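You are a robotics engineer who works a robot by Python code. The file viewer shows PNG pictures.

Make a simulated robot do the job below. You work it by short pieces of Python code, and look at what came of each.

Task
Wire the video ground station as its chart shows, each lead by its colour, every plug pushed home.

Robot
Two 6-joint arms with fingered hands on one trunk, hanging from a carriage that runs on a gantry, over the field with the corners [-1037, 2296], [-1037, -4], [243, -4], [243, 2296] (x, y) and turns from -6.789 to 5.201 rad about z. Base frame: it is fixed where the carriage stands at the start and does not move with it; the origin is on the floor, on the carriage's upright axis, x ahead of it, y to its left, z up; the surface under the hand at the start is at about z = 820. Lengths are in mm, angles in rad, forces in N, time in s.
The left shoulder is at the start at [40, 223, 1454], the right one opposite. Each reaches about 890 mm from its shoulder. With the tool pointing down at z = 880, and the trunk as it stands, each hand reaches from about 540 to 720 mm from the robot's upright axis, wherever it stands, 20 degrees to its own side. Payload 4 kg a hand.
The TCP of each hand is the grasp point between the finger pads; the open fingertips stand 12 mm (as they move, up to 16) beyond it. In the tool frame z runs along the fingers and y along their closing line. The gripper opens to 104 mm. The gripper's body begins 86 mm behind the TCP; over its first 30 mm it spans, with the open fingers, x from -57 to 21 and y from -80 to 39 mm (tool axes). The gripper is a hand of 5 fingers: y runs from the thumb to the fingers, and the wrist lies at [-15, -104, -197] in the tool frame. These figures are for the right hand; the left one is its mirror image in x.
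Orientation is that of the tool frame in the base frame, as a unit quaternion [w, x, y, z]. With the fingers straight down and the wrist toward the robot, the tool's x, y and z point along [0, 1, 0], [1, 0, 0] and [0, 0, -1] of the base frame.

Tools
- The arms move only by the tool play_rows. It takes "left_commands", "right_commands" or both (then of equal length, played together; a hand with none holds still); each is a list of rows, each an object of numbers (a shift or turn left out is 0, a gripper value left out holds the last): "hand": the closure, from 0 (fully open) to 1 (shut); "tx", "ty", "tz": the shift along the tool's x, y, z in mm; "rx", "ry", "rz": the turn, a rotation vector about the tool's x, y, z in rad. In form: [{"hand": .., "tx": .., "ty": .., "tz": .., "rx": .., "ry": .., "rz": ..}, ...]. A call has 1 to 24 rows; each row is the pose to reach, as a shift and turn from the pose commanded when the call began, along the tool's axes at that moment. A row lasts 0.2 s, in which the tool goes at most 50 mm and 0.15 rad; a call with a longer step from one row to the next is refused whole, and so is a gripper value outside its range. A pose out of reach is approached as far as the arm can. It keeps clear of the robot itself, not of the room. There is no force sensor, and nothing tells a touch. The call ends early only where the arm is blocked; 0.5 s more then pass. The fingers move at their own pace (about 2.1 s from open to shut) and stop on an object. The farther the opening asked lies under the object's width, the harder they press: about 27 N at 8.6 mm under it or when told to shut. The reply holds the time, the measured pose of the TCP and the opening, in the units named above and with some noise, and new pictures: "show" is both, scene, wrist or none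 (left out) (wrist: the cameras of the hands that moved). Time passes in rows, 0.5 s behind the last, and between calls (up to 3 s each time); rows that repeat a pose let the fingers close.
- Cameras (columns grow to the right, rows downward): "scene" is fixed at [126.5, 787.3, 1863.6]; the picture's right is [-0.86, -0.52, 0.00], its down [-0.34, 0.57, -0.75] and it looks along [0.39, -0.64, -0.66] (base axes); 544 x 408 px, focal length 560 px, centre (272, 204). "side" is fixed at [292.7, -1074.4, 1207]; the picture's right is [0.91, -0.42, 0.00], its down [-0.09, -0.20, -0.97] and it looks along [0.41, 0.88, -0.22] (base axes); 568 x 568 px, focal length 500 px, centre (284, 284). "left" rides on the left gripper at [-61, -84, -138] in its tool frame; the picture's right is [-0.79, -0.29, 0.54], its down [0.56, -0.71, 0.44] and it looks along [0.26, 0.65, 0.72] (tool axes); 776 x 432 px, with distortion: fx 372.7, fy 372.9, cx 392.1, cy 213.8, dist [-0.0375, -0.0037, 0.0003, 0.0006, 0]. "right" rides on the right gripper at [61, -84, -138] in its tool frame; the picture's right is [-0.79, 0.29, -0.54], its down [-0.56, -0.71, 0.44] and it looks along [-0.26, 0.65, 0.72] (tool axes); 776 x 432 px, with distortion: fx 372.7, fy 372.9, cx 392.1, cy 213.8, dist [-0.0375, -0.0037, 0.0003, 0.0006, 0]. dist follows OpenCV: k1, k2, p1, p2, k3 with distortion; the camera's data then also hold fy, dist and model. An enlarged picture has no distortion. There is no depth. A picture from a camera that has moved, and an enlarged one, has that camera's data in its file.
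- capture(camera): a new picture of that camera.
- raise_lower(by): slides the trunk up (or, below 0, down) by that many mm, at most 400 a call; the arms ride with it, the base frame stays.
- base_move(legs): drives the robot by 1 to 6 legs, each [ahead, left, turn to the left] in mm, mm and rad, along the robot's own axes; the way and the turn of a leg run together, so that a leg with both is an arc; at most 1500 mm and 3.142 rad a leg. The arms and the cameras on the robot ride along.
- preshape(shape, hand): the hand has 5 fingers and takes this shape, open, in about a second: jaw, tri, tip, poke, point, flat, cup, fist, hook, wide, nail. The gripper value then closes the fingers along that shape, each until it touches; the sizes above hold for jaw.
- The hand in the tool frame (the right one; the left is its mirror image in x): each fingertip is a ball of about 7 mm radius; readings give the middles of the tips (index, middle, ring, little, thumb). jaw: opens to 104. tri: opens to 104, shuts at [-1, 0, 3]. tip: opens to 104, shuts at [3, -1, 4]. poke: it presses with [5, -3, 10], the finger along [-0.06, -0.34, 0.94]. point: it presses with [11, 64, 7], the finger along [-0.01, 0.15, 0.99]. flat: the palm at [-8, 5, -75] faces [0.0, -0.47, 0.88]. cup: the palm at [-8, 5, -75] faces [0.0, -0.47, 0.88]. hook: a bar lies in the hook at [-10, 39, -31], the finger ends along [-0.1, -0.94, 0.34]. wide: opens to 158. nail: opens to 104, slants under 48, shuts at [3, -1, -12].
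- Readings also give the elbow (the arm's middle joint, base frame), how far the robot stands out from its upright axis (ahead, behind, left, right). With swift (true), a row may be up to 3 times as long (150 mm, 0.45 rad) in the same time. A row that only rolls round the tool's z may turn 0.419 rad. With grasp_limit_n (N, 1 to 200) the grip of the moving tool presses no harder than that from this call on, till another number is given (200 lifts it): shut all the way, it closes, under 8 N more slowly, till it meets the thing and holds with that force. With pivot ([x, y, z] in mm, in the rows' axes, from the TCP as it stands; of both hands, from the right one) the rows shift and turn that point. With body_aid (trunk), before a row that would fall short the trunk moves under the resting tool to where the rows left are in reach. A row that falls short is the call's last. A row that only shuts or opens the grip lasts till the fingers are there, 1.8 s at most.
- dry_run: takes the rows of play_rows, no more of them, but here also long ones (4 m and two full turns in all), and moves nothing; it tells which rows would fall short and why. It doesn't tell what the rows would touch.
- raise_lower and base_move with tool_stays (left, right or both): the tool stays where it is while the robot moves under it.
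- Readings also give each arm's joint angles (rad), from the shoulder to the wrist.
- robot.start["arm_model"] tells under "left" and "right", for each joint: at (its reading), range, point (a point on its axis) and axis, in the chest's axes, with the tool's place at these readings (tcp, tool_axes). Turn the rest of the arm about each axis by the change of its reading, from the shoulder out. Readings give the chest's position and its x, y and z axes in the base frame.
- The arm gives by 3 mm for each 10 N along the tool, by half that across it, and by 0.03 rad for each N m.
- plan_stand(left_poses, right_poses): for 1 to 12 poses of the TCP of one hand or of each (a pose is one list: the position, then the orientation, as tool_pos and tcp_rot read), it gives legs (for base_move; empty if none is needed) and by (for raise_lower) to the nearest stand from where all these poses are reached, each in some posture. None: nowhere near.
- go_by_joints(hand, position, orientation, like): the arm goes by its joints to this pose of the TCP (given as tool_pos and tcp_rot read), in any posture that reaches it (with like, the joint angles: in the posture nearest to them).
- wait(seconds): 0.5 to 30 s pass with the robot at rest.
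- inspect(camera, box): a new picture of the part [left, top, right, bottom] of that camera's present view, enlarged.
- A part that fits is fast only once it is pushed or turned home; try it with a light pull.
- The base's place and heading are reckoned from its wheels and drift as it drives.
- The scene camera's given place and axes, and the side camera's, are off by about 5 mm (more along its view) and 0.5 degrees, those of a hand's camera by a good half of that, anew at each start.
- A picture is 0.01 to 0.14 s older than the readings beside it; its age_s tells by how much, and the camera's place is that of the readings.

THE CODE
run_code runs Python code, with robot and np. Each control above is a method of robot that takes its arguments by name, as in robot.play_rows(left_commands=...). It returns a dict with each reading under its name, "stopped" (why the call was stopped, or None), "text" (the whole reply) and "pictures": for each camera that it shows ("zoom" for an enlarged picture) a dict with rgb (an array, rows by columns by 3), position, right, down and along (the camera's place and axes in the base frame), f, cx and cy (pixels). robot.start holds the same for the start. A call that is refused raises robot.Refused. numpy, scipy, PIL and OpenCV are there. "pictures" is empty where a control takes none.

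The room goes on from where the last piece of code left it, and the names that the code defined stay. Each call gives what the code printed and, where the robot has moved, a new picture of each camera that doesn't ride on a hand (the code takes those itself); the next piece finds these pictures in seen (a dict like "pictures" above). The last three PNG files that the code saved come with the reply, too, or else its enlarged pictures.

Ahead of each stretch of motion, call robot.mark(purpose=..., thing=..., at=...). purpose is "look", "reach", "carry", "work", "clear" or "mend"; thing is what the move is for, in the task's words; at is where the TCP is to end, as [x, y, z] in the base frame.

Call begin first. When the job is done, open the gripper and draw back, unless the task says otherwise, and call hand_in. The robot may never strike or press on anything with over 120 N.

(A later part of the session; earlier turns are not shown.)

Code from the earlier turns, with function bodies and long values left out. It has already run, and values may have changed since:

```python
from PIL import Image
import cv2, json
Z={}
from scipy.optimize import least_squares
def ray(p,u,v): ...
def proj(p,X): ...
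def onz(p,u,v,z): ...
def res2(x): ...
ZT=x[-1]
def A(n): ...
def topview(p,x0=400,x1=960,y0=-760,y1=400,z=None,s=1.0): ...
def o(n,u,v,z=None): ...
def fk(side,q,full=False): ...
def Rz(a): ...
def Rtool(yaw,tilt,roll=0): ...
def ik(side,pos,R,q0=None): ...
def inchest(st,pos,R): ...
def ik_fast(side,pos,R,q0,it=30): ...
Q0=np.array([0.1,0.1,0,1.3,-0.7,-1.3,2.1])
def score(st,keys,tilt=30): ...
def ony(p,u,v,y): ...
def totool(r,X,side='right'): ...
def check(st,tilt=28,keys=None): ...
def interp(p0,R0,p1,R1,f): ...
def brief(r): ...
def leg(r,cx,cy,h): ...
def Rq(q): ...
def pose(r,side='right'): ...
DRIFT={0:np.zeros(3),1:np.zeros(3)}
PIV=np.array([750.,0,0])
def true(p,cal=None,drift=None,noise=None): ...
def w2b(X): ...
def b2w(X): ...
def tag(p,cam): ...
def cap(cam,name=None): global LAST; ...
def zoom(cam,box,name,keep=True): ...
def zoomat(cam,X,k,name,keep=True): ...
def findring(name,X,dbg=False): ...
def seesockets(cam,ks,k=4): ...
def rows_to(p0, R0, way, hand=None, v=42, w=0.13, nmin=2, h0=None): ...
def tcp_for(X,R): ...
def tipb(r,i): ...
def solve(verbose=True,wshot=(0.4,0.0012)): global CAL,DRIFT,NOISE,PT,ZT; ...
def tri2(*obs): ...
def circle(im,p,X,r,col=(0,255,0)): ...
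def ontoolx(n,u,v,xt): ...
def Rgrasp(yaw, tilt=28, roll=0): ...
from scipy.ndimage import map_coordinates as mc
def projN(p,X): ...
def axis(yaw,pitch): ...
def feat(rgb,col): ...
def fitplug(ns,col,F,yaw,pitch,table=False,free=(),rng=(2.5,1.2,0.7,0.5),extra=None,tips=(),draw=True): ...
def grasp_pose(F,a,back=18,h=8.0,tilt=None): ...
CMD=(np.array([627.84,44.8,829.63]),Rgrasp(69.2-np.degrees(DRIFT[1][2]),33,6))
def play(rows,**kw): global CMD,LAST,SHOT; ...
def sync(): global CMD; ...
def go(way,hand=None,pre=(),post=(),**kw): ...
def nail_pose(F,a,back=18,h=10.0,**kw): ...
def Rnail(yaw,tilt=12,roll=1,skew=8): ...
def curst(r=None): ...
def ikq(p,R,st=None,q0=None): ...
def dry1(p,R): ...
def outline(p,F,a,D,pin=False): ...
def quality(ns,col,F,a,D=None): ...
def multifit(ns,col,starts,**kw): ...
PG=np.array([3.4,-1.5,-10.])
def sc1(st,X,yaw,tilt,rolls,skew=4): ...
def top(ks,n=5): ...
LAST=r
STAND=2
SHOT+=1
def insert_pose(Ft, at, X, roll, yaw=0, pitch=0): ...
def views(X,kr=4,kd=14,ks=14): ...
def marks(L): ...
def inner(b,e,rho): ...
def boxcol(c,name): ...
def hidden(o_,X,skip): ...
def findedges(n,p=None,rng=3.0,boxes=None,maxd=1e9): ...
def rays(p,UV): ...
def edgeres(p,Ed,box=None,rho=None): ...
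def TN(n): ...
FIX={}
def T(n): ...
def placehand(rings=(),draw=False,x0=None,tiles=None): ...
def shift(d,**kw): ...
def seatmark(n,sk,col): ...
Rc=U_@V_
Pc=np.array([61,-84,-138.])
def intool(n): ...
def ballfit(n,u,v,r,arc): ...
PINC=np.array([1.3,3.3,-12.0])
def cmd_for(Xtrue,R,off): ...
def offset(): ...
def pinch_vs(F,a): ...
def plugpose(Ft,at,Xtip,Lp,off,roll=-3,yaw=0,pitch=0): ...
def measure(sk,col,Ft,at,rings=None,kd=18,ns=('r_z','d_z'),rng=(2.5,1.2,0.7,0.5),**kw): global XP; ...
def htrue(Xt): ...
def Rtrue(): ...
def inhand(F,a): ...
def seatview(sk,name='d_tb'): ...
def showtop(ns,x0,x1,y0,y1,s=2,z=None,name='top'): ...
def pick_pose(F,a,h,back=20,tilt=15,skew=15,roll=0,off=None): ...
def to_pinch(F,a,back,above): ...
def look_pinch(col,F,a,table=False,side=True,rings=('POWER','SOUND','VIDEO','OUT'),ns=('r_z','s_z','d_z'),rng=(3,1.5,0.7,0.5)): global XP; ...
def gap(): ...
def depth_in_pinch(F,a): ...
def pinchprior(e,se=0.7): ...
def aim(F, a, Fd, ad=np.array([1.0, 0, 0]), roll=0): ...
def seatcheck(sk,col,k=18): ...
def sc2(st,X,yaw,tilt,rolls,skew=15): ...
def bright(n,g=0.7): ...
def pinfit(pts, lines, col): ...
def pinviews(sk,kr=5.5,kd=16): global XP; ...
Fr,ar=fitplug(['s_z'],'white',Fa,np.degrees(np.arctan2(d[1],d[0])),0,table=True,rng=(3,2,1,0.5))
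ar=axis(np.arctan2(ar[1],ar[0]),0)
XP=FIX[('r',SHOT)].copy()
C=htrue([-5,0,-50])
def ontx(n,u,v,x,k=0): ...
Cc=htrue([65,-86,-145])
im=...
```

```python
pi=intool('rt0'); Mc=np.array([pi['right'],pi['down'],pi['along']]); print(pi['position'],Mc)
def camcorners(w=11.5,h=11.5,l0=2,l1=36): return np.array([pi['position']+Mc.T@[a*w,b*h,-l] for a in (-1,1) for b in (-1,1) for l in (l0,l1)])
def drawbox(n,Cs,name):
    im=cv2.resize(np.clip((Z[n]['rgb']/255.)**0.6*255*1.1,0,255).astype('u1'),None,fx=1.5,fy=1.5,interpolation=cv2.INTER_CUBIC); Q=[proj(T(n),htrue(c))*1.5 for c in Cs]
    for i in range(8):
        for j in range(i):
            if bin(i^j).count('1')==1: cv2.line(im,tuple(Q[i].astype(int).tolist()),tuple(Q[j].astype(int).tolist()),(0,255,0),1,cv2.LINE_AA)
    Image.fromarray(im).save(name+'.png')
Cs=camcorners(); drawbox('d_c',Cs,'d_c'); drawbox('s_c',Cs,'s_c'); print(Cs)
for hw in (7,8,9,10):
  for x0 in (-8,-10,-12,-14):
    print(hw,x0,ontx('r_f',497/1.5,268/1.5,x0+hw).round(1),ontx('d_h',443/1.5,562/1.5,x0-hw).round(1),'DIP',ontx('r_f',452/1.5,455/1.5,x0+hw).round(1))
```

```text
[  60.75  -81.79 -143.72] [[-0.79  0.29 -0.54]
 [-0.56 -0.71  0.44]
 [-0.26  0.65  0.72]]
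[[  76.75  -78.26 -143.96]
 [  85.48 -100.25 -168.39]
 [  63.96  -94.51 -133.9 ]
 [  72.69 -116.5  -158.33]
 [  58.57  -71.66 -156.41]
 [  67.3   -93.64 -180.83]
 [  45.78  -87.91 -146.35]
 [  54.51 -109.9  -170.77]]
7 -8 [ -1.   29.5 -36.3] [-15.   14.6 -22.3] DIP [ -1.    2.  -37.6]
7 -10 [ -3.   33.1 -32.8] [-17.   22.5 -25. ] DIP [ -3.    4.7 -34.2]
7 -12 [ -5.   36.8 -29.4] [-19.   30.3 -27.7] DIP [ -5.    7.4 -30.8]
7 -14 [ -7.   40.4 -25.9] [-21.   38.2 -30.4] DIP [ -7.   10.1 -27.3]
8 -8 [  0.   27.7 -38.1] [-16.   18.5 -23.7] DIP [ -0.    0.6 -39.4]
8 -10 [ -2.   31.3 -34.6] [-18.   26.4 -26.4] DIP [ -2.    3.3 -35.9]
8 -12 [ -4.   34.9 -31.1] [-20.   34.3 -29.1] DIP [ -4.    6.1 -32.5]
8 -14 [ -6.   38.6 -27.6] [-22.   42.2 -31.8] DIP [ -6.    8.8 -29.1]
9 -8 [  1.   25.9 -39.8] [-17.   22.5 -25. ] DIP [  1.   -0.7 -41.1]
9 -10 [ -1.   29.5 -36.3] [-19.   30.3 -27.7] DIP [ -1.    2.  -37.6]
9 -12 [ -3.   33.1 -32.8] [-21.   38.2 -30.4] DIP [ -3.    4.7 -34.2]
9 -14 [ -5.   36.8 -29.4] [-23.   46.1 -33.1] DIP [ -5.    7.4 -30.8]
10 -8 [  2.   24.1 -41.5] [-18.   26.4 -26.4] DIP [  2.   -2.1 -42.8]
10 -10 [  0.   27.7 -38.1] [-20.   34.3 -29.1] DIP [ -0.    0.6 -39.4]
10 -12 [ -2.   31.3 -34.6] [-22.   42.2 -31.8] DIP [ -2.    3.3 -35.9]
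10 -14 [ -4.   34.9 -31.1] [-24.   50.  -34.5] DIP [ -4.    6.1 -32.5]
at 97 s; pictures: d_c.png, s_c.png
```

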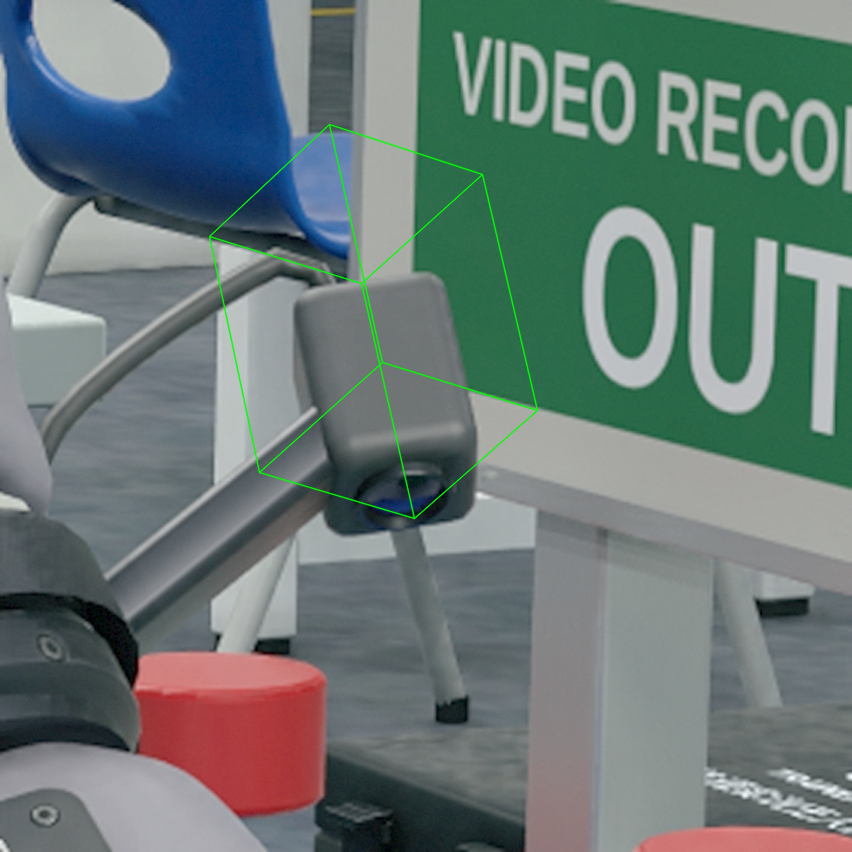

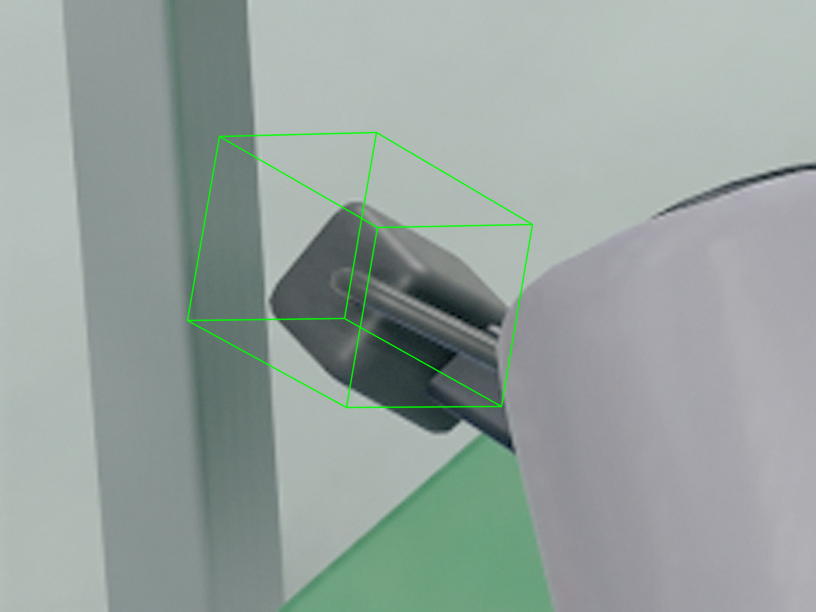

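```python
obsC={'d_c':[(295,288),(443,268),(480,428),(330,455),(475,520),(325,538)],'s_c':[(355,197),(268,300),(345,372),(425,268),(440,438)]}
def cbox(x):
    Rr=Rc.T@Rz(x[3]); return np.array([x[:3]+Rr@[a*x[4],b*x[4],-l] for a in (-1,1) for b in (-1,1) for l in (0,x[5])])
best=None
for r0 in np.arange(0,1.57,0.2):
    def f(x):
        Cs=cbox(x); out=[]
        for n in obsC:
            Q=np.array([proj(T(n),htrue(c))*1.5 for c in Cs])
            for q in obsC[n]: d=Q-q; out+=list(d[np.linalg.norm(d,axis=1).argmin()])
        return np.array(out)
    s=least_squares(f,[61,-84,-140,r0,9,26])
    if best is None or s.cost<best.cost: best=s
print(best.x,best.fun.round()); CAMB=cbox(best.x); print(CAMB); drawbox('d_c',CAMB,'d_c'); drawbox('s_c',CAMB,'s_c')
for t in (15,18,20,22,24,28,32,36,40):
    s_=np.radians(-13); tt=np.radians(t); at_=np.array([np.cos(tt)*np.cos(s_),np.cos(tt)*np.sin(s_),np.sin(tt)])
    P0=np.array([1.3,1,-7.8]); fw=(CAMB-P0)@at_; rad=np.linalg.norm((CAMB-P0)-np.outer(fw,at_),axis=1)
    print(t,'forward of the pinch',fw.round(0),'radial',rad.round(0))
```

```text
[  59.8   -81.71 -140.54    0.65    8.44   22.86] [ 1.  4. -2.  3. -3.  4.  1. -2. -3. -4.  3. -1. -4. -7. -4. -2. -4.  5.  4.  1.  7. -2.]
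[[  67.7   -73.83 -144.8 ]
 [  73.61  -88.62 -161.2 ]
 [  68.21  -86.28 -133.39]
 [  74.12 -101.07 -149.79]
 [  51.39  -77.15 -147.69]
 [  57.31  -91.94 -164.09]
 [  51.9   -89.6  -136.28]
 [  57.82 -104.39 -152.68]]
15 forward of the pinch [43. 48. 49. 54. 28. 32. 34. 39.] radial [164. 186. 159. 182. 166. 187. 162. 184.]
18 forward of the pinch [35. 39. 42. 45. 20. 23. 27. 30.] radial [166. 188. 162. 184. 167. 189. 163. 185.]
20 forward of the pinch [30. 33. 37. 40. 15. 17. 22. 24.] radial [167. 189. 163. 185. 167. 189. 164. 186.]
22 forward of the pinch [24. 27. 32. 34.  9. 11. 16. 19.] radial [168. 190. 164. 186. 168. 190. 164. 187.]
24 forward of the pinch [19. 20. 26. 28.  4.  5. 11. 13.] radial [169. 191. 165. 187. 168. 190. 165. 187.]
28 forward of the pinch [ 8.  8. 16. 16. -7. -7.  1.  2.] radial [169. 192. 166. 189. 168. 190. 165. 188.]
32 forward of the pinch [ -3.  -4.   5.   4. -18. -19.  -9. -10.] radial [170. 192. 167. 189. 167. 189. 165. 188.]
36 forward of the pinch [-15. -17.  -5.  -7. -29. -31. -19. -21.] radial [169. 191. 167. 189. 165. 188. 164. 187.]
40 forward of the pinch [-26. -29. -16. -19. -39. -43. -29. -33.] radial [168. 190. 166. 188. 163. 185. 163. 185.]
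at 97 s; pictures: d_c.png, s_c.png
```

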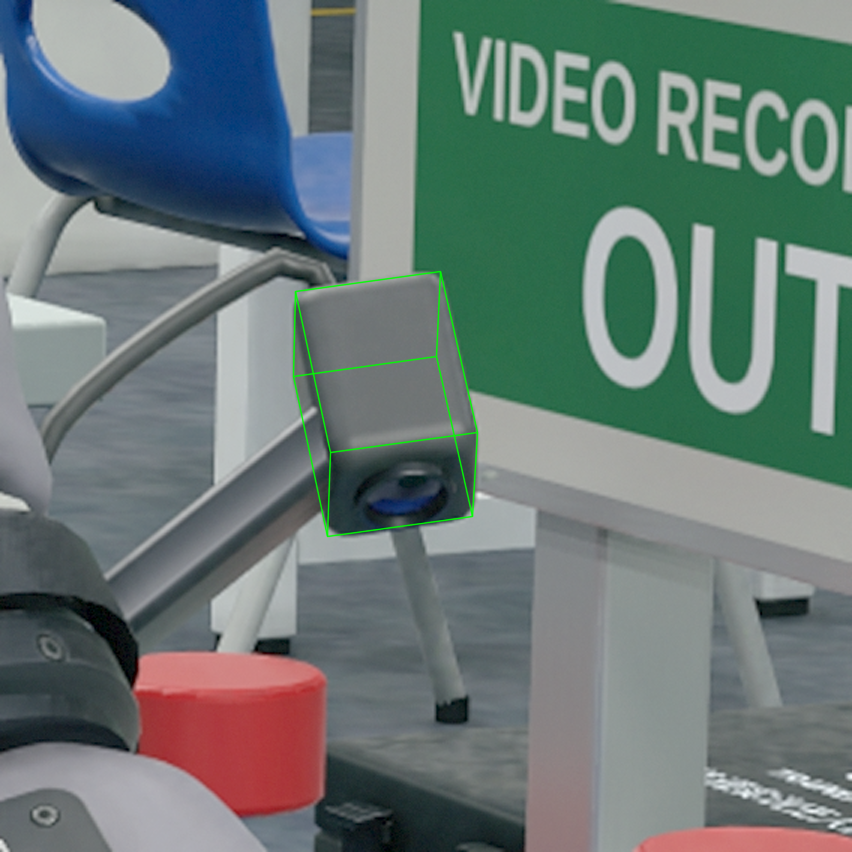

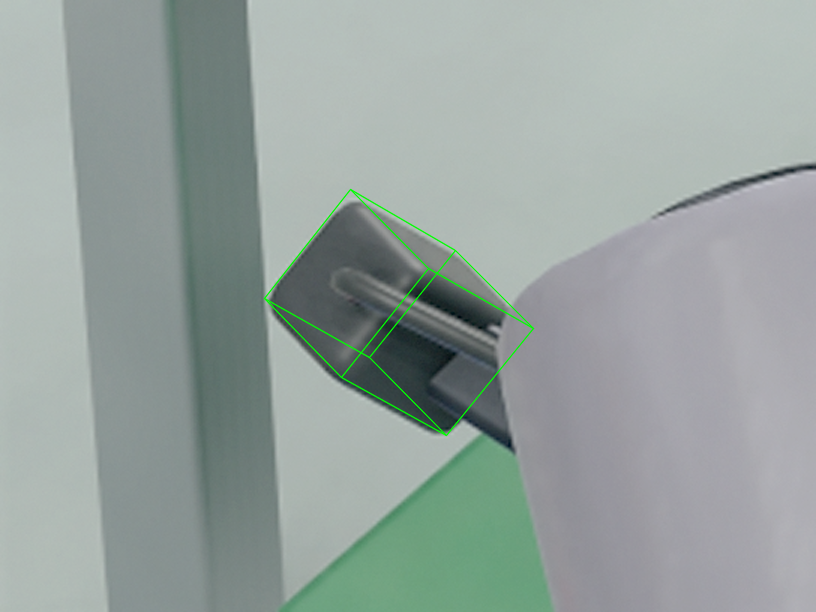

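```python
OFF=np.array([1.,0.6,1.])
for h in (30,9):
    p,R=pick_pose(Fr,ar,h,back=20.5,tilt=21,skew=13,roll=2); q,e,mg,el=ikq(p,R); print(h,p,q,e,mg,el,dry1(p,R))
def ikst(st,X,yaw,tilt,roll,skew=13,q0=None):
    R=Rnail(yaw,tilt,roll,skew); q,e,mg=ik_fast('right',*inchest(st,np.array(X)-R@PINC,R),LAST['right_joint angles'] if q0 is None else q0,80); el=fk('right',q,True)[2][3]
    return q,e,mg.min(),el
for st in [(235,0,0.35,1362),(235,0,0.2,1362),(235,0,0.5,1362),(200,0,0.35,1362),(235,0,0.35,1300)]:
    print(st)
    for nm,X,yaw,tilt,roll in [('top',(849,-340,914),0,40,0),('top',(849,-340,914),10,40,0),('top',(849,-340,914),20,40,0),('pre',(785,-626,868),0,36,-3),('in',(828,-626,868),0,36,-3),('in',(828,-626,868),0,36,8),('in',(828,-626,868),0,36,-12)]:
        q,e,mg,el=ikst(st,X,yaw,tilt,roll); print('  ',nm,yaw,roll,q.round(2),round(e,4),round(mg,2),el.round(0))
cap('scene','s'); zoom('scene',[120,200,330,358],'s_l',False); showtop(['s_l'],560,860,-60,320,s=2)
```

```text
30 [714.04 152.08 837.61] [-0.14  0.22  0.    1.72 -0.28 -1.2   1.61] 0.00010945065873815047 0.6241920179297025 [  22.08 -298.96 -336.49] every row is in reach
9 [714.04 152.08 816.61] [-0.14  0.21  0.    1.65 -0.3  -1.13  1.63] 8.266023025914022e-05 0.6103894789334006 [  23.48 -294.32 -337.58] every row is in reach
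(235, 0, 0.35, 1362)
   top 0 0 [ 0.04  0.33  0.    1.56 -0.45 -1.4   2.43] 0.0 0.57 [  84. -333. -324.]
   top 10 0 [-0.04  0.39  0.    1.63 -0.36 -1.29  2.33] 0.0 0.67 [  58. -352. -320.]
   top 20 0 [-0.11  0.46  0.    1.68 -0.26 -1.17  2.23] 0.0 0.77 [  36. -375. -310.]
   pre 0 -3 [-0.34  0.88  0.    1.23  0.03 -0.87  2.65] 0.0005 0.36 [  -5. -489. -216.]
   in 0 -3 [-0.11  0.81  0.    1.05  0.   -0.85  2.47] 0.0007 0.53 [  44. -472. -239.]
   in 0 8 [-0.14  0.89  0.    1.08  0.33 -0.81  2.36] 0.0003 0.64 [  40. -491. -218.]
   in 0 -12 [-0.07  0.75  0.    0.98 -0.26 -0.86  2.56] 0.0 0.45 [  53. -457. -254.]
(235, 0, 0.2, 1362)
   top 0 0 [ 0.2   0.14  0.    1.41 -0.61 -1.3   2.29] 0.0003 0.54 [ 139. -269. -328.]
   top 10 0 [ 0.14  0.18  0.    1.49 -0.5  -1.21  2.15] 0.0004 0.58 [ 118. -285. -331.]
   top 20 0 [ 0.09  0.24  0.    1.56 -0.37 -1.11  2.  ] 0.0003 0.64 [  99. -305. -330.]
   pre 0 -3 [-0.01  0.69  0.    1.13 -0.11 -0.9   2.34] 0.0008 0.66 [  69. -442. -265.]
   in 0 -3 [ 0.21  0.63  0.    0.91 -0.17 -0.83  2.25] 0.0001 0.76 [ 127. -426. -266.]
   in 0 8 [ 0.21  0.69  0.    0.95  0.16 -0.87  2.1 ] 0.0 0.9 [ 125. -443. -252.]
   in 0 -12 [ 0.22  0.58  0.    0.84 -0.45 -0.81  2.38] 0.0005 0.62 [ 132. -413. -274.]
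(235, 0, 0.5, 1362)
   top 0 0 [-0.18  0.55  0.    1.69 -0.26 -1.48  2.66] 0.0001 0.34 [  17. -403. -294.]
   top 10 0 [-0.28  0.63  0.    1.74 -0.2  -1.34  2.61] 0.0002 0.39 [  -9. -425. -276.]
   top 20 0 [-0.39  0.72  0.    1.78 -0.15 -1.18  2.58] 0.0002 0.42 [ -30. -449. -251.]
   pre 0 -3 [-0.75  1.05  0.    1.28  0.11 -0.77  3.  ] 0.0585 0.0 [ -54. -522. -145.]
   in 0 -3 [-0.49  0.98  0.    1.13  0.14 -0.78  2.81] 0.0 0.2 [ -24. -508. -184.]
   in 0 8 [-0.58  1.07  0.    1.15  0.45 -0.64  2.74] 0.0 0.26 [ -25. -525. -154.]
   in 0 -12 [-0.41  0.9   0.    1.07 -0.1  -0.86  2.83] 0.0009 0.18 [ -18. -492. -209.]
(200, 0, 0.35, 1362)
   top 0 0 [ 0.15  0.32  0.    1.42 -0.45 -1.36  2.41] 0.0007 0.59 [ 119. -332. -318.]
   top 10 0 [ 0.07  0.38  0.    1.5  -0.36 -1.25  2.3 ] 0.0 0.7 [  94. -350. -317.]
   top 20 0 [ 0.01  0.44  0.    1.56 -0.26 -1.14  2.18] 0.0 0.82 [  72. -370. -311.]
   pre 0 -3 [-0.15  0.82  0.    1.08  0.01 -0.85  2.5 ] 0.0004 0.5 [  34. -475. -236.]
   in 0 -3 [ 0.1   0.76  0.    0.85 -0.05 -0.79  2.36] 0.0 0.65 [  95. -459. -246.]
   in 0 8 [ 0.09  0.82  0.    0.88  0.29 -0.8   2.2 ] 0.0 0.8 [  92. -475. -230.]
   in 0 -12 [ 0.13  0.7   0.    0.77 -0.33 -0.78  2.49] 0.0002 0.52 [ 103. -445. -257.]
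(235, 0, 0.35, 1300)
   top 0 0 [ 0.06  0.38  0.    1.73 -0.39 -1.57  2.35] 0.0 0.43 [  90. -351. -317.]
   top 10 0 [-0.02  0.46  0.    1.8  -0.28 -1.47  2.27] 0.0 0.54 [  63. -375. -310.]
   top 20 0 [-0.11  0.55  0.    1.86 -0.16 -1.35  2.21] 0.0 0.66 [  37. -404. -294.]
   pre 0 -3 [-0.63  1.17  0.    1.47  0.21 -0.94  2.88] 0.0002 0.12 [ -15. -539. -127.]
   in 0 -3 [-0.29  1.    0.    1.31  0.17 -0.99  2.57] 0.0006 0.44 [  15. -512. -187.]
   in 0 8 [-0.37  1.11  0.    1.33  0.49 -0.88  2.55] 0.0 0.45 [  13. -532. -152.]
   in 0 -12 [-0.23  0.9   0.    1.26 -0.07 -1.04  2.57] 0.0002 0.44 [  21. -493. -214.]
at 97 s; pictures: scene, side, s.png, top.png
```

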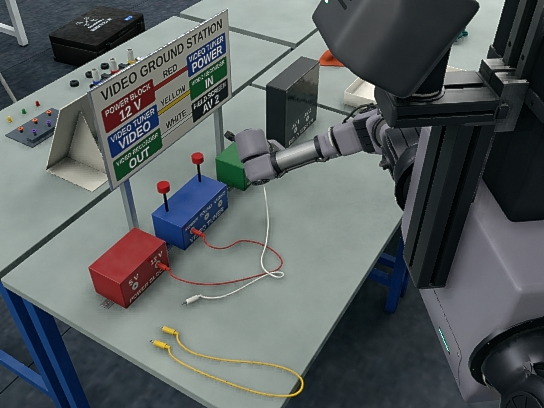

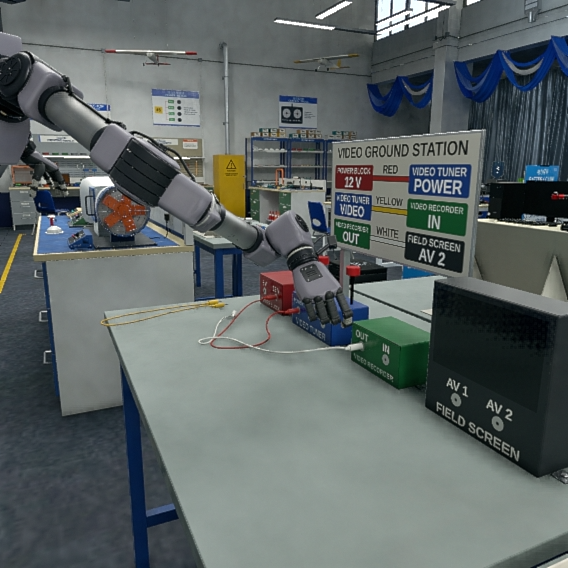

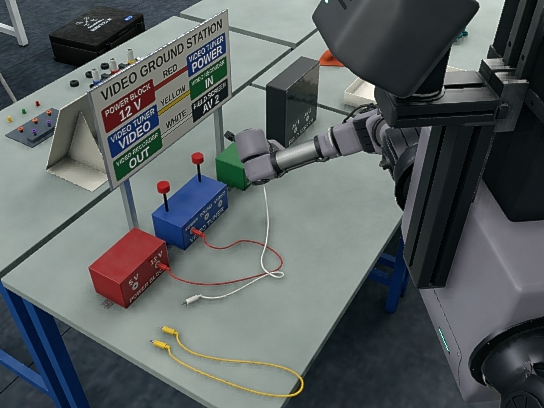

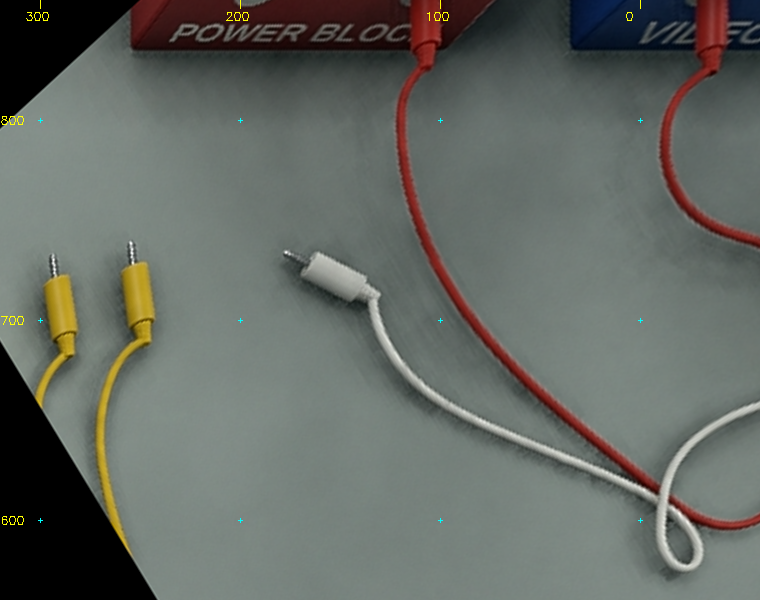

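```python
zoomat('scene',[735,120,835],6,'s_z',False); zoomat('side',[735,120,835],8,'d_z',False)
def redm(n):
    im=Z[n]['rgb'].astype('f4'); return cv2.GaussianBlur(((im[...,0]>1.6*im[...,1])&(im[...,0]>70)).astype('f4'),(0,0),2)
ms,md=redm('s_z'),redm('d_z'); RL=[]
for u in range(190,540,25):
    col=ms[40:200,u]; v=40+(col@np.arange(160))/col.sum()
    zs=np.arange(821,868,0.25); Xs=np.array([onz(T('s_z'),u,v,z) for z in zs]); Q=np.array([proj(T('d_z'),X) for X in Xs]); w=mc(md,[Q[:,1],Q[:,0]],order=1)
    X=Xs[w.argmax()]; RL.append(X); d=X-(Fr-20.5*ar); print(X.round(0),'fwd %.0f right %.0f up %.0f'%(d@ar,d@[ar[1],-ar[0],0],X[2]-ZT),round(w.max(),2))
F2,a2=fitplug(['s_z','d_z'],'white',Fr,62.6,0,table=True,rng=(2,1,0.5))
```

```text
[761. 138. 853.] fwd 9 right 45 up 33 0.99
[752. 134. 850.] fwd 2 right 39 up 30 0.99
[743. 129. 846.] fwd -6 right 33 up 27 0.99
[735. 124. 844.] fwd -15 right 28 up 24 0.99
[727. 118. 841.] fwd -23 right 24 up 21 0.99
[720. 111. 838.] fwd -33 right 21 up 19 0.99
[713. 105. 836.] fwd -42 right 18 up 16 0.99
[706.  98. 833.] fwd -51 right 15 up 13 1.0
[699.  91. 831.] fwd -61 right 12 up 11 1.0
[692.  83. 828.] fwd -70 right 9 up 9 0.99
[685.  76. 826.] fwd -80 right 6 up 7 1.0
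[678.  68. 825.] fwd -90 right 4 up 5 1.0
[671.  60. 824.] fwd -101 right 2 up 4 1.0
[665.  51. 823.] fwd -111 right -1 up 3 1.0
white face [726.58 167.58 825.48] yaw 62.7 pitch 0.3 {} tip [733.   180.02 825.56] used [54, 51] inl 98 sd [0.07 0.09 0.05] [0.22 0.14]
at 97 s; pictures: s_z.png, d_z.png
```

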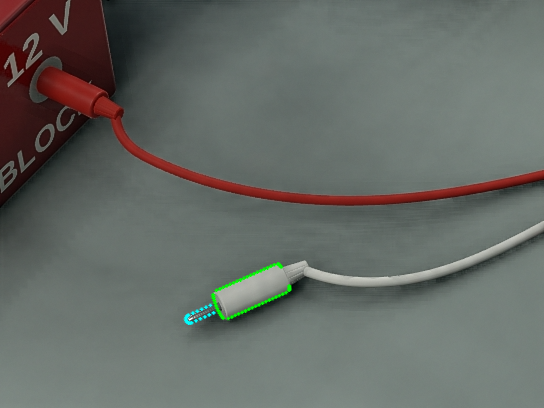

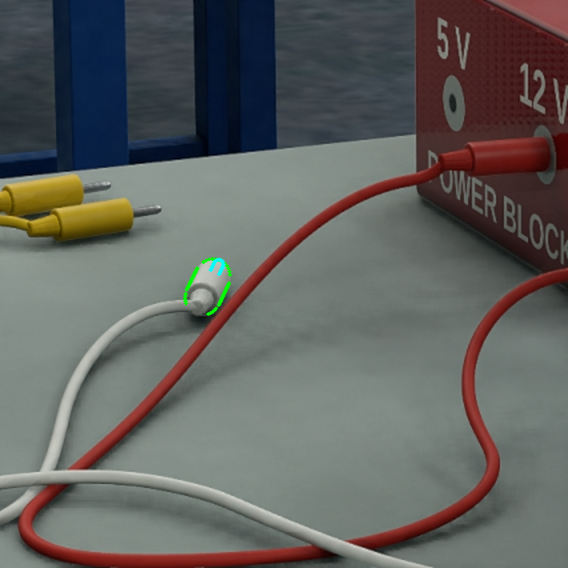

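```python
Fr,ar=(Fr+F2)/2,a2*[1,1,0]/np.linalg.norm(a2[:2])
p1,R1=pick_pose(Fr,ar,34,back=21,tilt=20,skew=13,roll=2)
robot.mark(purpose='reach',thing='white lead, free plug',at=[float(v) for v in pick_pose(Fr,ar,10,back=21,tilt=20,skew=13,roll=2)[0]])
p0,R0=CMD
way=[(np.array([752,-170,915.]),interp(p0,R0,p1,R1,0.25)[1]),(np.array([716,60,905.]),interp(p0,R0,p1,R1,0.78)[1]),(p1+[-4,-2,26],R1),(p1,R1)]
r=go(way,hand=0.825,v=44)
placehand(x0=np.array([1.,0.5,0.5,0,0,0]),rings=[]); XP=FIX[('r',SHOT)].copy(); print('offset',offset())
cap('right','r'); zoomat('right',Fr-12*ar,4,'r_z',False); zoomat('side',Fr-15*ar+[0,0,15],12,'d_z')
F3,a3=fitplug(['r_z'],'white',Fr,62.7,0,table=True,rng=(4,2,1,0.5)); pinch_vs(F3,a3); pinch_vs(Fr,ar)
```

```text
12 rows
t 100.2 stopped None pos [714.7, 150.2, 843.5] rot [-0.12, 0.895, 0.412, 0.126] open 19.0 
 tips [6.9, 14.7, -11.2] [0.1, -17.5, -13.1] q [-0.14, 0.23, 0.0, 1.745, -0.276, -1.237, 1.59] base [118.7, 219.2, 0.654] chest [120.5, 217.3, 1362.4]
 measured - commanded [ 0.66 -1.01  1.95] [-0.05  0.04  0.09]
hand view off by [-0.38 -0.23  1.77] [ 0.02  0.02 -0.51] at TCP [-0.88 -0.55  1.74] +- [0.2  0.24 0.59] rings []
   {'redy0z1': (1, -0.02), 'redx0y0': (19, 0.08), 'redy1z1': (1, -0.01), 'redx0y1': (12, 0.01), 'bluex0y0': (5, -0.17)}
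offset [-0.01 -0.43  2.64]
white face [725.03 167.04 825.88] yaw 63.4 pitch -0.0 {} tip [731.31 179.56 825.87] used [47] inl 32 sd [0.05 0.04 0.1 ] [0.16 0.17]
pinch: behind face 21.1, above axis 29.6, left of axis -0.1
pinch: behind face 22.4, above axis 29.9, left of axis 0.4
at 100 s; pictures: scene, side, r.png, d_z.png, r_z.png
```

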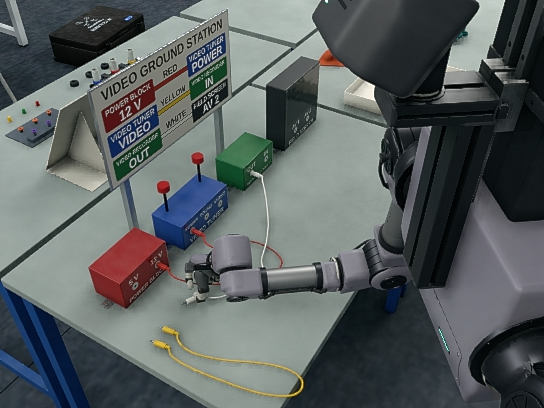

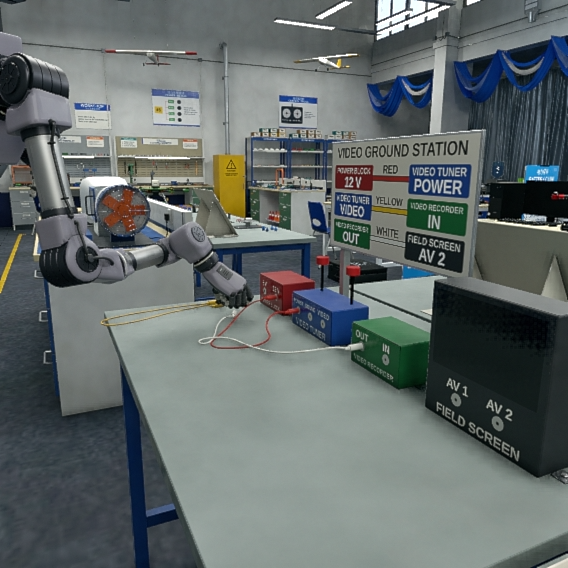

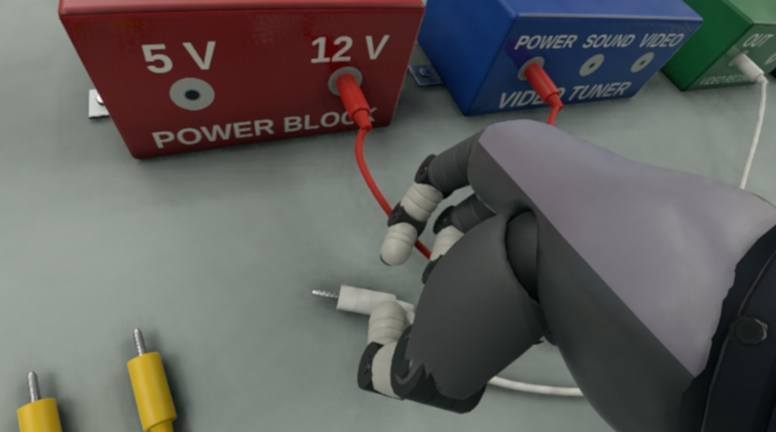

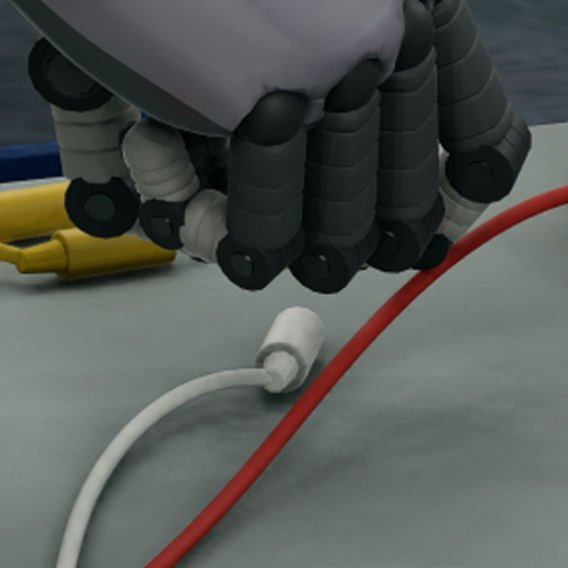

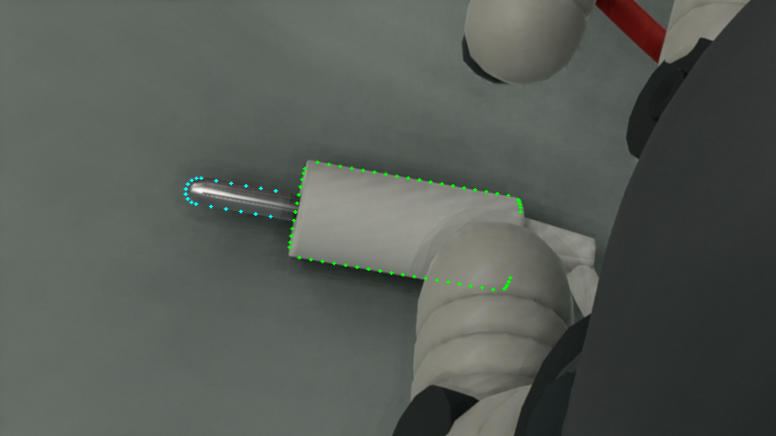

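```python
d=to_pinch(F3,a3,20.5,0.3); print(d)
r=shift(d,v=9,hand=0.825,post=[0.825,1.0],grasp_limit_n=6)
placehand(x0=XP,rings=[]); XP=FIX[('r',SHOT)].copy()
zoomat('right',Fr-12*ar,4,'r_z',False); zoomat('side',Fr-15*ar+[0,0,10],12,'d_z'); zoomat('scene',Fr-12*ar,12,'s_z')
F4,a4=fitplug(['r_z'],'white',F3,63,0,table=True,rng=(3,2,1,0.5)); inhand(F4,a4)
```

```text
[  0.21   0.59 -29.33]
7 rows
t 102.9 stopped None pos [715.8, 151.2, 815.8] rot [-0.12, 0.894, 0.412, 0.128] open 7.8 
 tips [6.9, 7.9, -11.4] [0.0, -13.5, -12.8] q [-0.131, 0.208, 0.0, 1.644, -0.311, -1.147, 1.618] base [118.7, 219.1, 0.654] chest [120.9, 217.1, 1362.4]
 measured - commanded [ 1.55 -0.6   3.58] [ 0.05 -0.18  0.11]
hand view off by [ 0.09 -0.3   0.  ] [ 0.07 -0.1  -0.01] at TCP [ 0.37 -0.1   0.01] +- [0.24 0.75 3.01] rings []
   {'redx0y1': (9, -0.0), 'redx0y0': (15, 0.01)}
white face [723.14 168.61 825.89] yaw 65.4 pitch -0.0 {} tip [728.96 181.34 825.88] used [49] inl 37 sd [0.05 0.04 0.1 ] [0.15 0.17]
 in hand: face [18.82 -4.22 -6.16] tilt 20.3 skew -15.8; pinch: behind face 19.8, above axis -1.1, left of axis -2.4
at 103 s; pictures: scene, side, d_z.png, s_z.png, r_z.png
```

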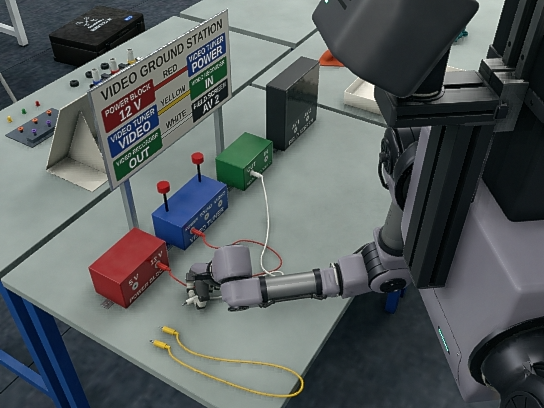

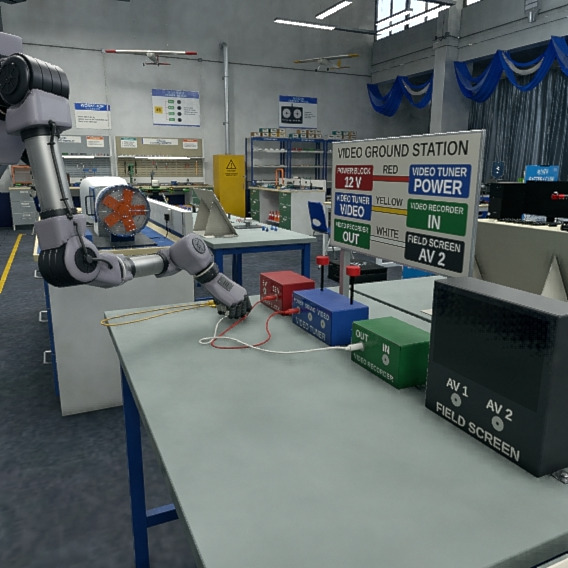

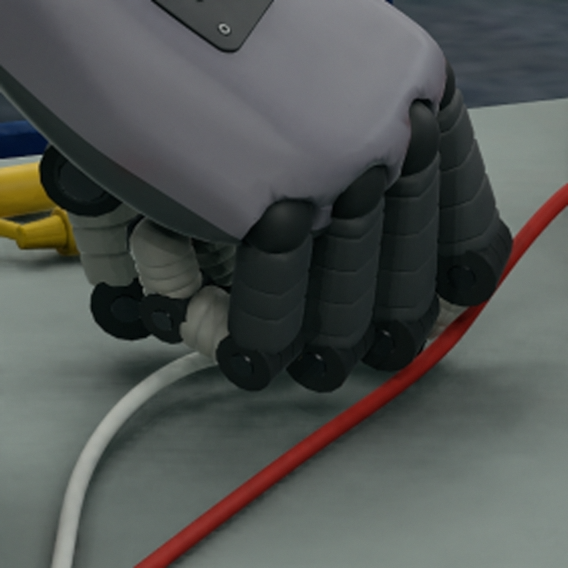

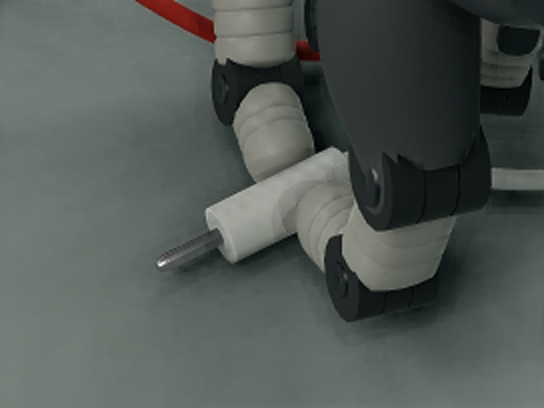

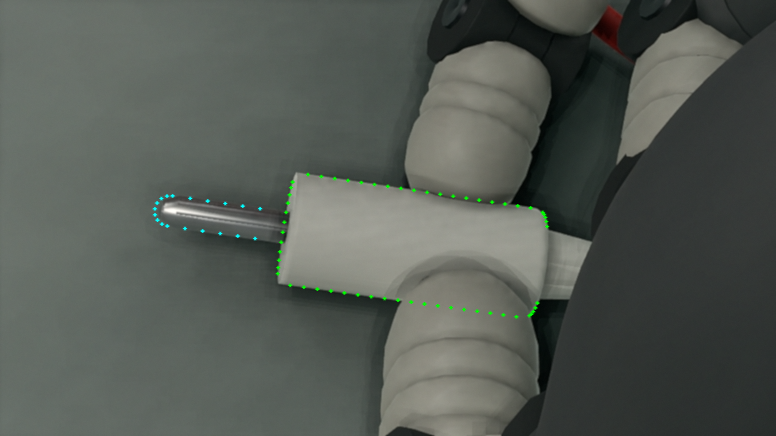

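```python
robot.mark(purpose='carry',thing='white lead, second plug to FIELD SCREEN AV 2',at=[815.,-626.,862.])
r=shift([0,0,12],v=7,hand=1.0,grasp_limit_n=6)
r=play([{'hand':1.0}],grasp_limit_n=18)
placehand(x0=np.array([-0.4,-0.2,1.5,0,0,0]),rings=[]); XP=FIX[('r',SHOT)].copy()
Ft,at=np.array([18.9,-2.6,-1.4]),axis(np.radians(-15),np.radians(20))
F0=htrue(Ft); a0=Rtrue()@at
zoomat('right',F0-10*a0,4,'r_z',False); zoomat('scene',F0-10*a0,12,'s_z',False)
F4,a4=fitplug(['r_z','s_z'],'white',F0,np.degrees(np.arctan2(a0[1],a0[0])),0,rng=(3,2,1,0.5)); Ft,at=inhand(F4,a4)
```

```text
2 rows
t 103.8 stopped None pos [714.0, 151.9, 825.0] rot [-0.121, 0.894, 0.412, 0.127] open 6.0 
 tips [6.8, 7.1, -10.5] [0.0, -13.5, -12.8] q [-0.138, 0.216, 0.0, 1.686, -0.297, -1.183, 1.609] base [118.7, 219.2, 0.654] chest [120.5, 217.3, 1362.4]
 measured - commanded [-0.25  0.1   0.78] [ 0.11 -0.03  0.14]
t 104.5 stopped None pos [713.9, 151.6, 824.9] rot [-0.121, 0.894, 0.412, 0.127] open 5.4 
 tips [6.9, 8.4, -11.9] [-0.6, -11.6, -13.1] q [-0.138, 0.216, 0.0, 1.686, -0.297, -1.183, 1.609] base [118.7, 219.2, 0.654] chest [120.6, 217.3, 1362.4]
 measured - commanded [-0.35 -0.2   0.68] [ 0.11 -0.03  0.14]
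hand view off by [ 0.12 -0.29 -0.  ] [-0.02 -0.01 -0.12] at TCP [ 0.05 -0.44  0.02] +- [0.25 0.3  3.01] rings []
   {'redx0y1': (11, -0.01), 'bluex0y0': (2, -0.04), 'redx0y0': (17, 0.05)}
white face [720.37 167.84 835.59] yaw 69.2 pitch -1.3 {} tip [725.34 180.93 835.27] used [38, 30] inl 47 sd [0.14 0.06 0.22] [0.65 1.06]
 in hand: face [17.01 -4.37 -3.27] tilt 21.4 skew -19.9; pinch: behind face 19.4, above axis 1.8, left of axis -1.9
at 104 s; pictures: scene, side, r_z.png, s_z.png
```

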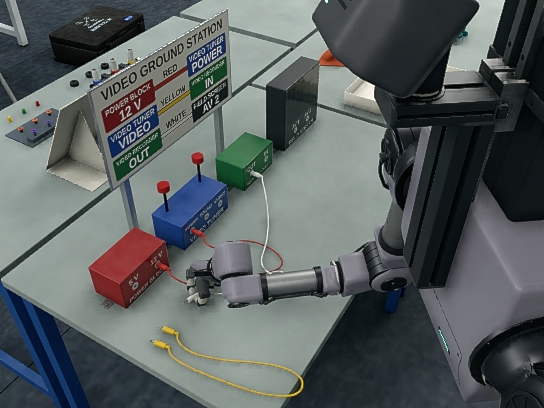

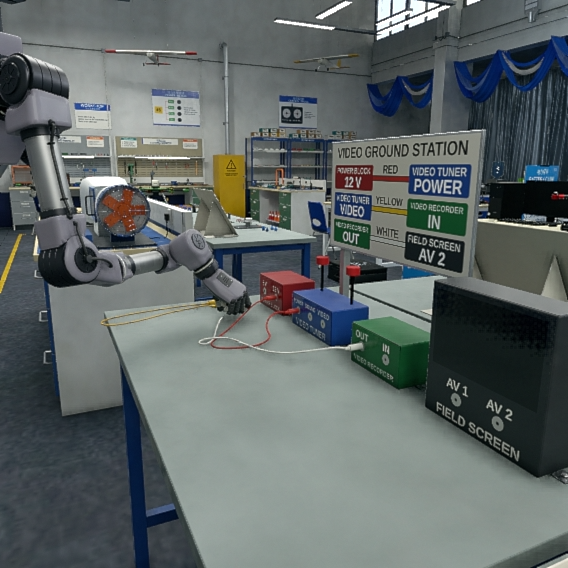

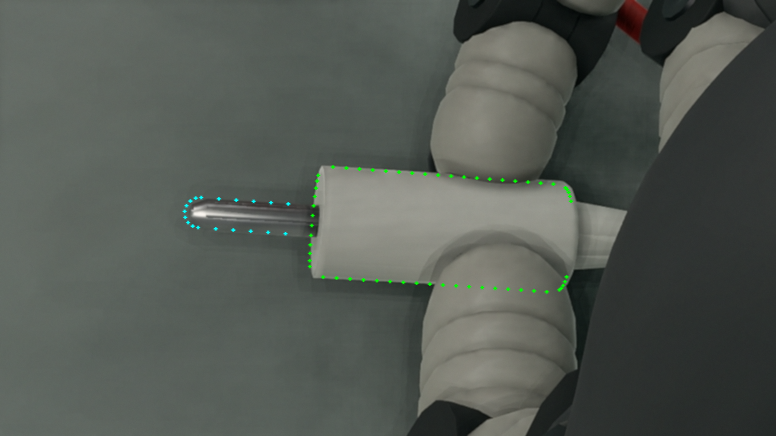

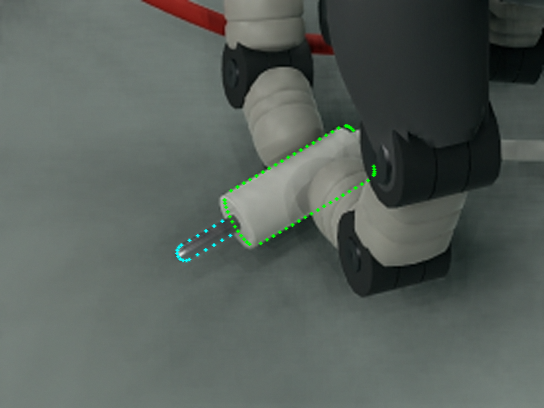

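```python
Ft,at=np.array([17.6,-4.0,-3.2]),axis(np.radians(-19),np.radians(20))
NS=(225,0,0.25)
p1,R1=plugpose(Ft,at,[765,168,942],14,np.array([2,0.5,1]),roll=0,yaw=33,pitch=4)
print(p1,ikq(p1,R1))
L=leg(LAST,*NS); print(L)
rel=Rz(-0.654)@(p1-[118.7,219.2,0]); print('after ride',Rz(NS[2])@rel+[NS[0],NS[1],0])
p0,R0=CMD
r=go([(p0+[0,0,30],R0),(p0+[4,0,70],interp(p0,R0,p1,R1,0.45)[1]),(p1,R1)],hand=1.0,v=26,w=0.11,grasp_limit_n=18)
cap('right','r')
```

```text
[738.39 150.07 929.64] (array([ 0.08,  0.09,  0.  ,  1.71, -0.65, -1.66,  2.  ]), np.float64(5.7345713624411944e-05), np.float64(0.3491811938577789), array([  99.19, -254.2 , -338.88]))
[-0.11492819596249623, -245.2797660910788, -0.404]
after ride [ 767.62 -307.16  929.64]
10 rows
t 107.0 stopped None pos [736.5, 149.9, 929.1] rot [-0.037, 0.968, 0.127, 0.212] open 4.6 
 tips [7.5, 8.0, -10.2] [0.5, -12.2, -13.4] q [0.084, 0.091, 0.0, 1.717, -0.649, -1.665, 2.0] base [118.7, 219.2, 0.654] chest [120.5, 217.3, 1362.4]
 measured - commanded [-1.89 -0.17 -0.54] [-0.2  -0.03 -0.08]
at 107 s; pictures: scene, side, r.png
```

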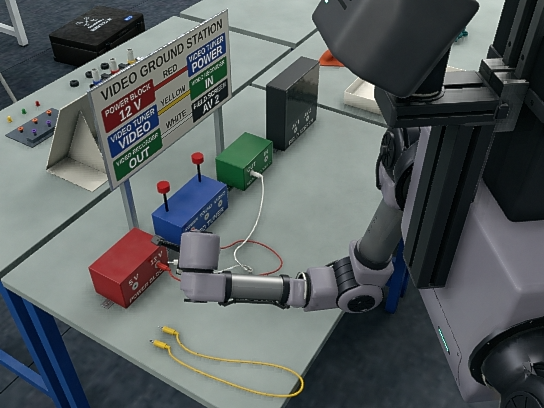

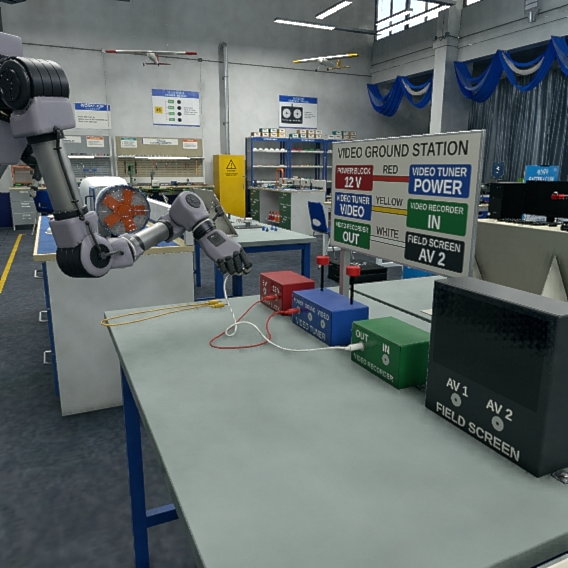

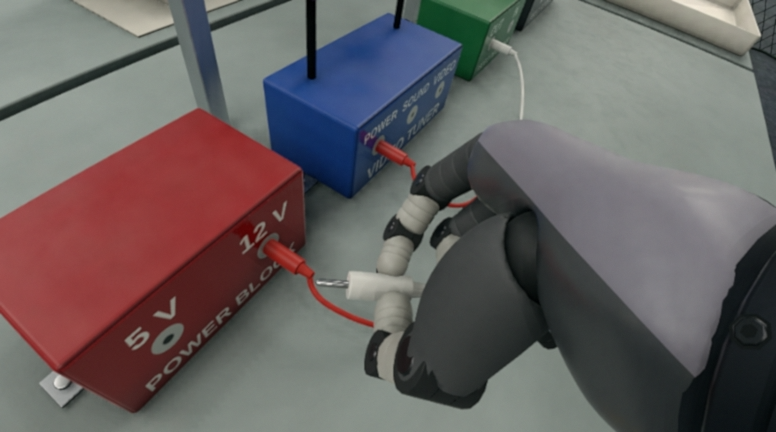

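```python
placehand(x0=np.array([1,0.3,0.5,0,0,0]),rings=['12V']); XP=FIX[('r',SHOT)].copy()
F0=htrue(Ft); a0=Rtrue()@at
zoomat('right',F0-10*a0,4,'r_z',False); zoomat('side',F0-10*a0,14,'d_z',False)
F4,a4=fitplug(['r_z'],'white',F0,np.degrees(np.arctan2(a0[1],a0[0])),0,rng=(3,2,1,0.5)); inhand(F4,a4)
zoomat('side',[690,20,860],4.5,'d_l')
```

```text
hand view off by [2.04 0.26 1.48] [ 0.1  -0.21  0.02] at TCP [2.64 0.53 1.44] +- [0.27 0.14 0.56] rings []
   {'bluex1y1': (11, -0.68), 'redx1z1': (20, -0.0), 'redy0z1': (22, 0.02), 'redx0y0': (12, -0.04), 'redy1z1': (6, 0.21), 'redx0y1': (12, -0.1), 'bluex1z1': (25, -0.04), 'bluey0z1': (7, 0.02), 'bluex0y0': (4, -0.52), 'greenx1y1': (10, 0.07)}
white face [751.41 161.4  944.35] yaw 40.3 pitch 17.5 {} tip [761.59 170.04 948.57] used [40] inl 25 sd [0.31 0.27 0.71] [1.18 1.66]
 in hand: face [17.57 -5.88 -7.14] tilt 5.7 skew -24.3; pinch: behind face 19.0, above axis 3.2, left of axis -1.1
at 107 s; pictures: r_z.png, d_l.png
```

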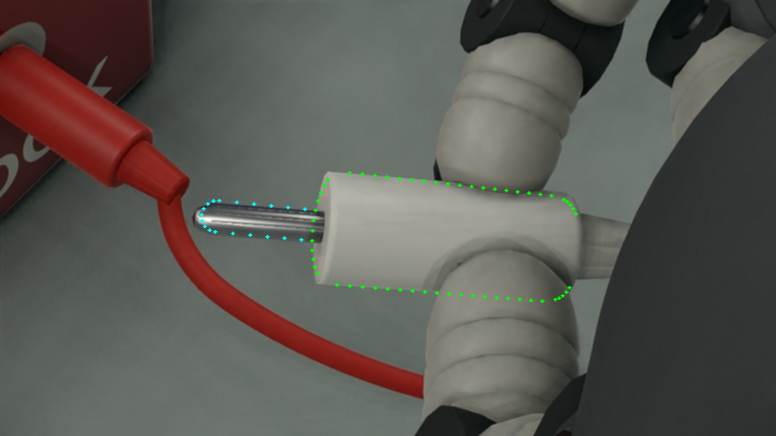

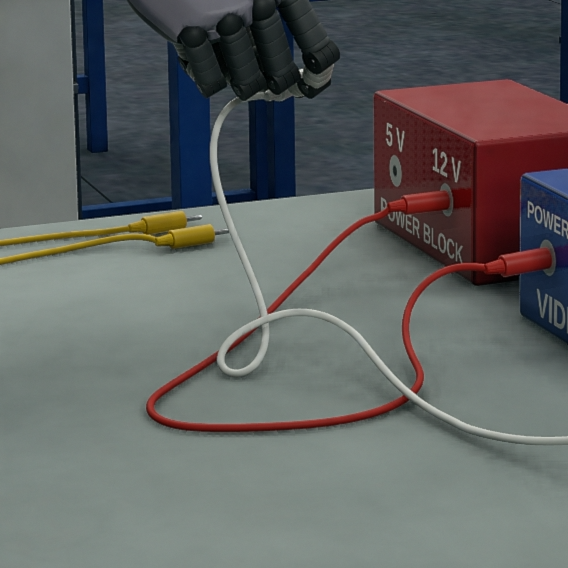

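```python
r=robot.base_move(legs=[L]); LAST=r; sync(); STAND+=1; DRIFT[STAND]=DRIFT[STAND-1].copy(); SHOT+=1; brief(r)
cap('right','r')
placehand(x0=np.array([3,0.3,1,0,0,0]),rings=['OUT']); XP=FIX[('r',SHOT)].copy(); print(offset())
```

```text
t 109.1 stopped None pos [771.1, -306.5, 930.3] rot [0.006, 0.974, -0.069, 0.214] open 4.5 
 tips [7.5, 8.0, -10.2] [0.5, -12.2, -13.4] q [0.084, 0.093, 0.0, 1.717, -0.649, -1.665, 2.0] base [225.6, -4.5, 0.254] chest [228.9, -3.4, 1361.2]
hand view off by [ 4.78 -1.09  1.07] [-0.05 -0.14 -0.11] at TCP [ 5.01 -1.21  1.12] +- [0.2  0.32 0.39] rings []
   {'greenx1z1': (22, 0.01), 'greeny0z1': (15, 0.02), 'greenx0y0': (3, -0.26), 'blackx1y1': (25, -0.01), 'greenx1y1': (11, 0.02)}
[ 4.57 -0.67  0.05]
at 109 s; pictures: scene, side, r.png
```

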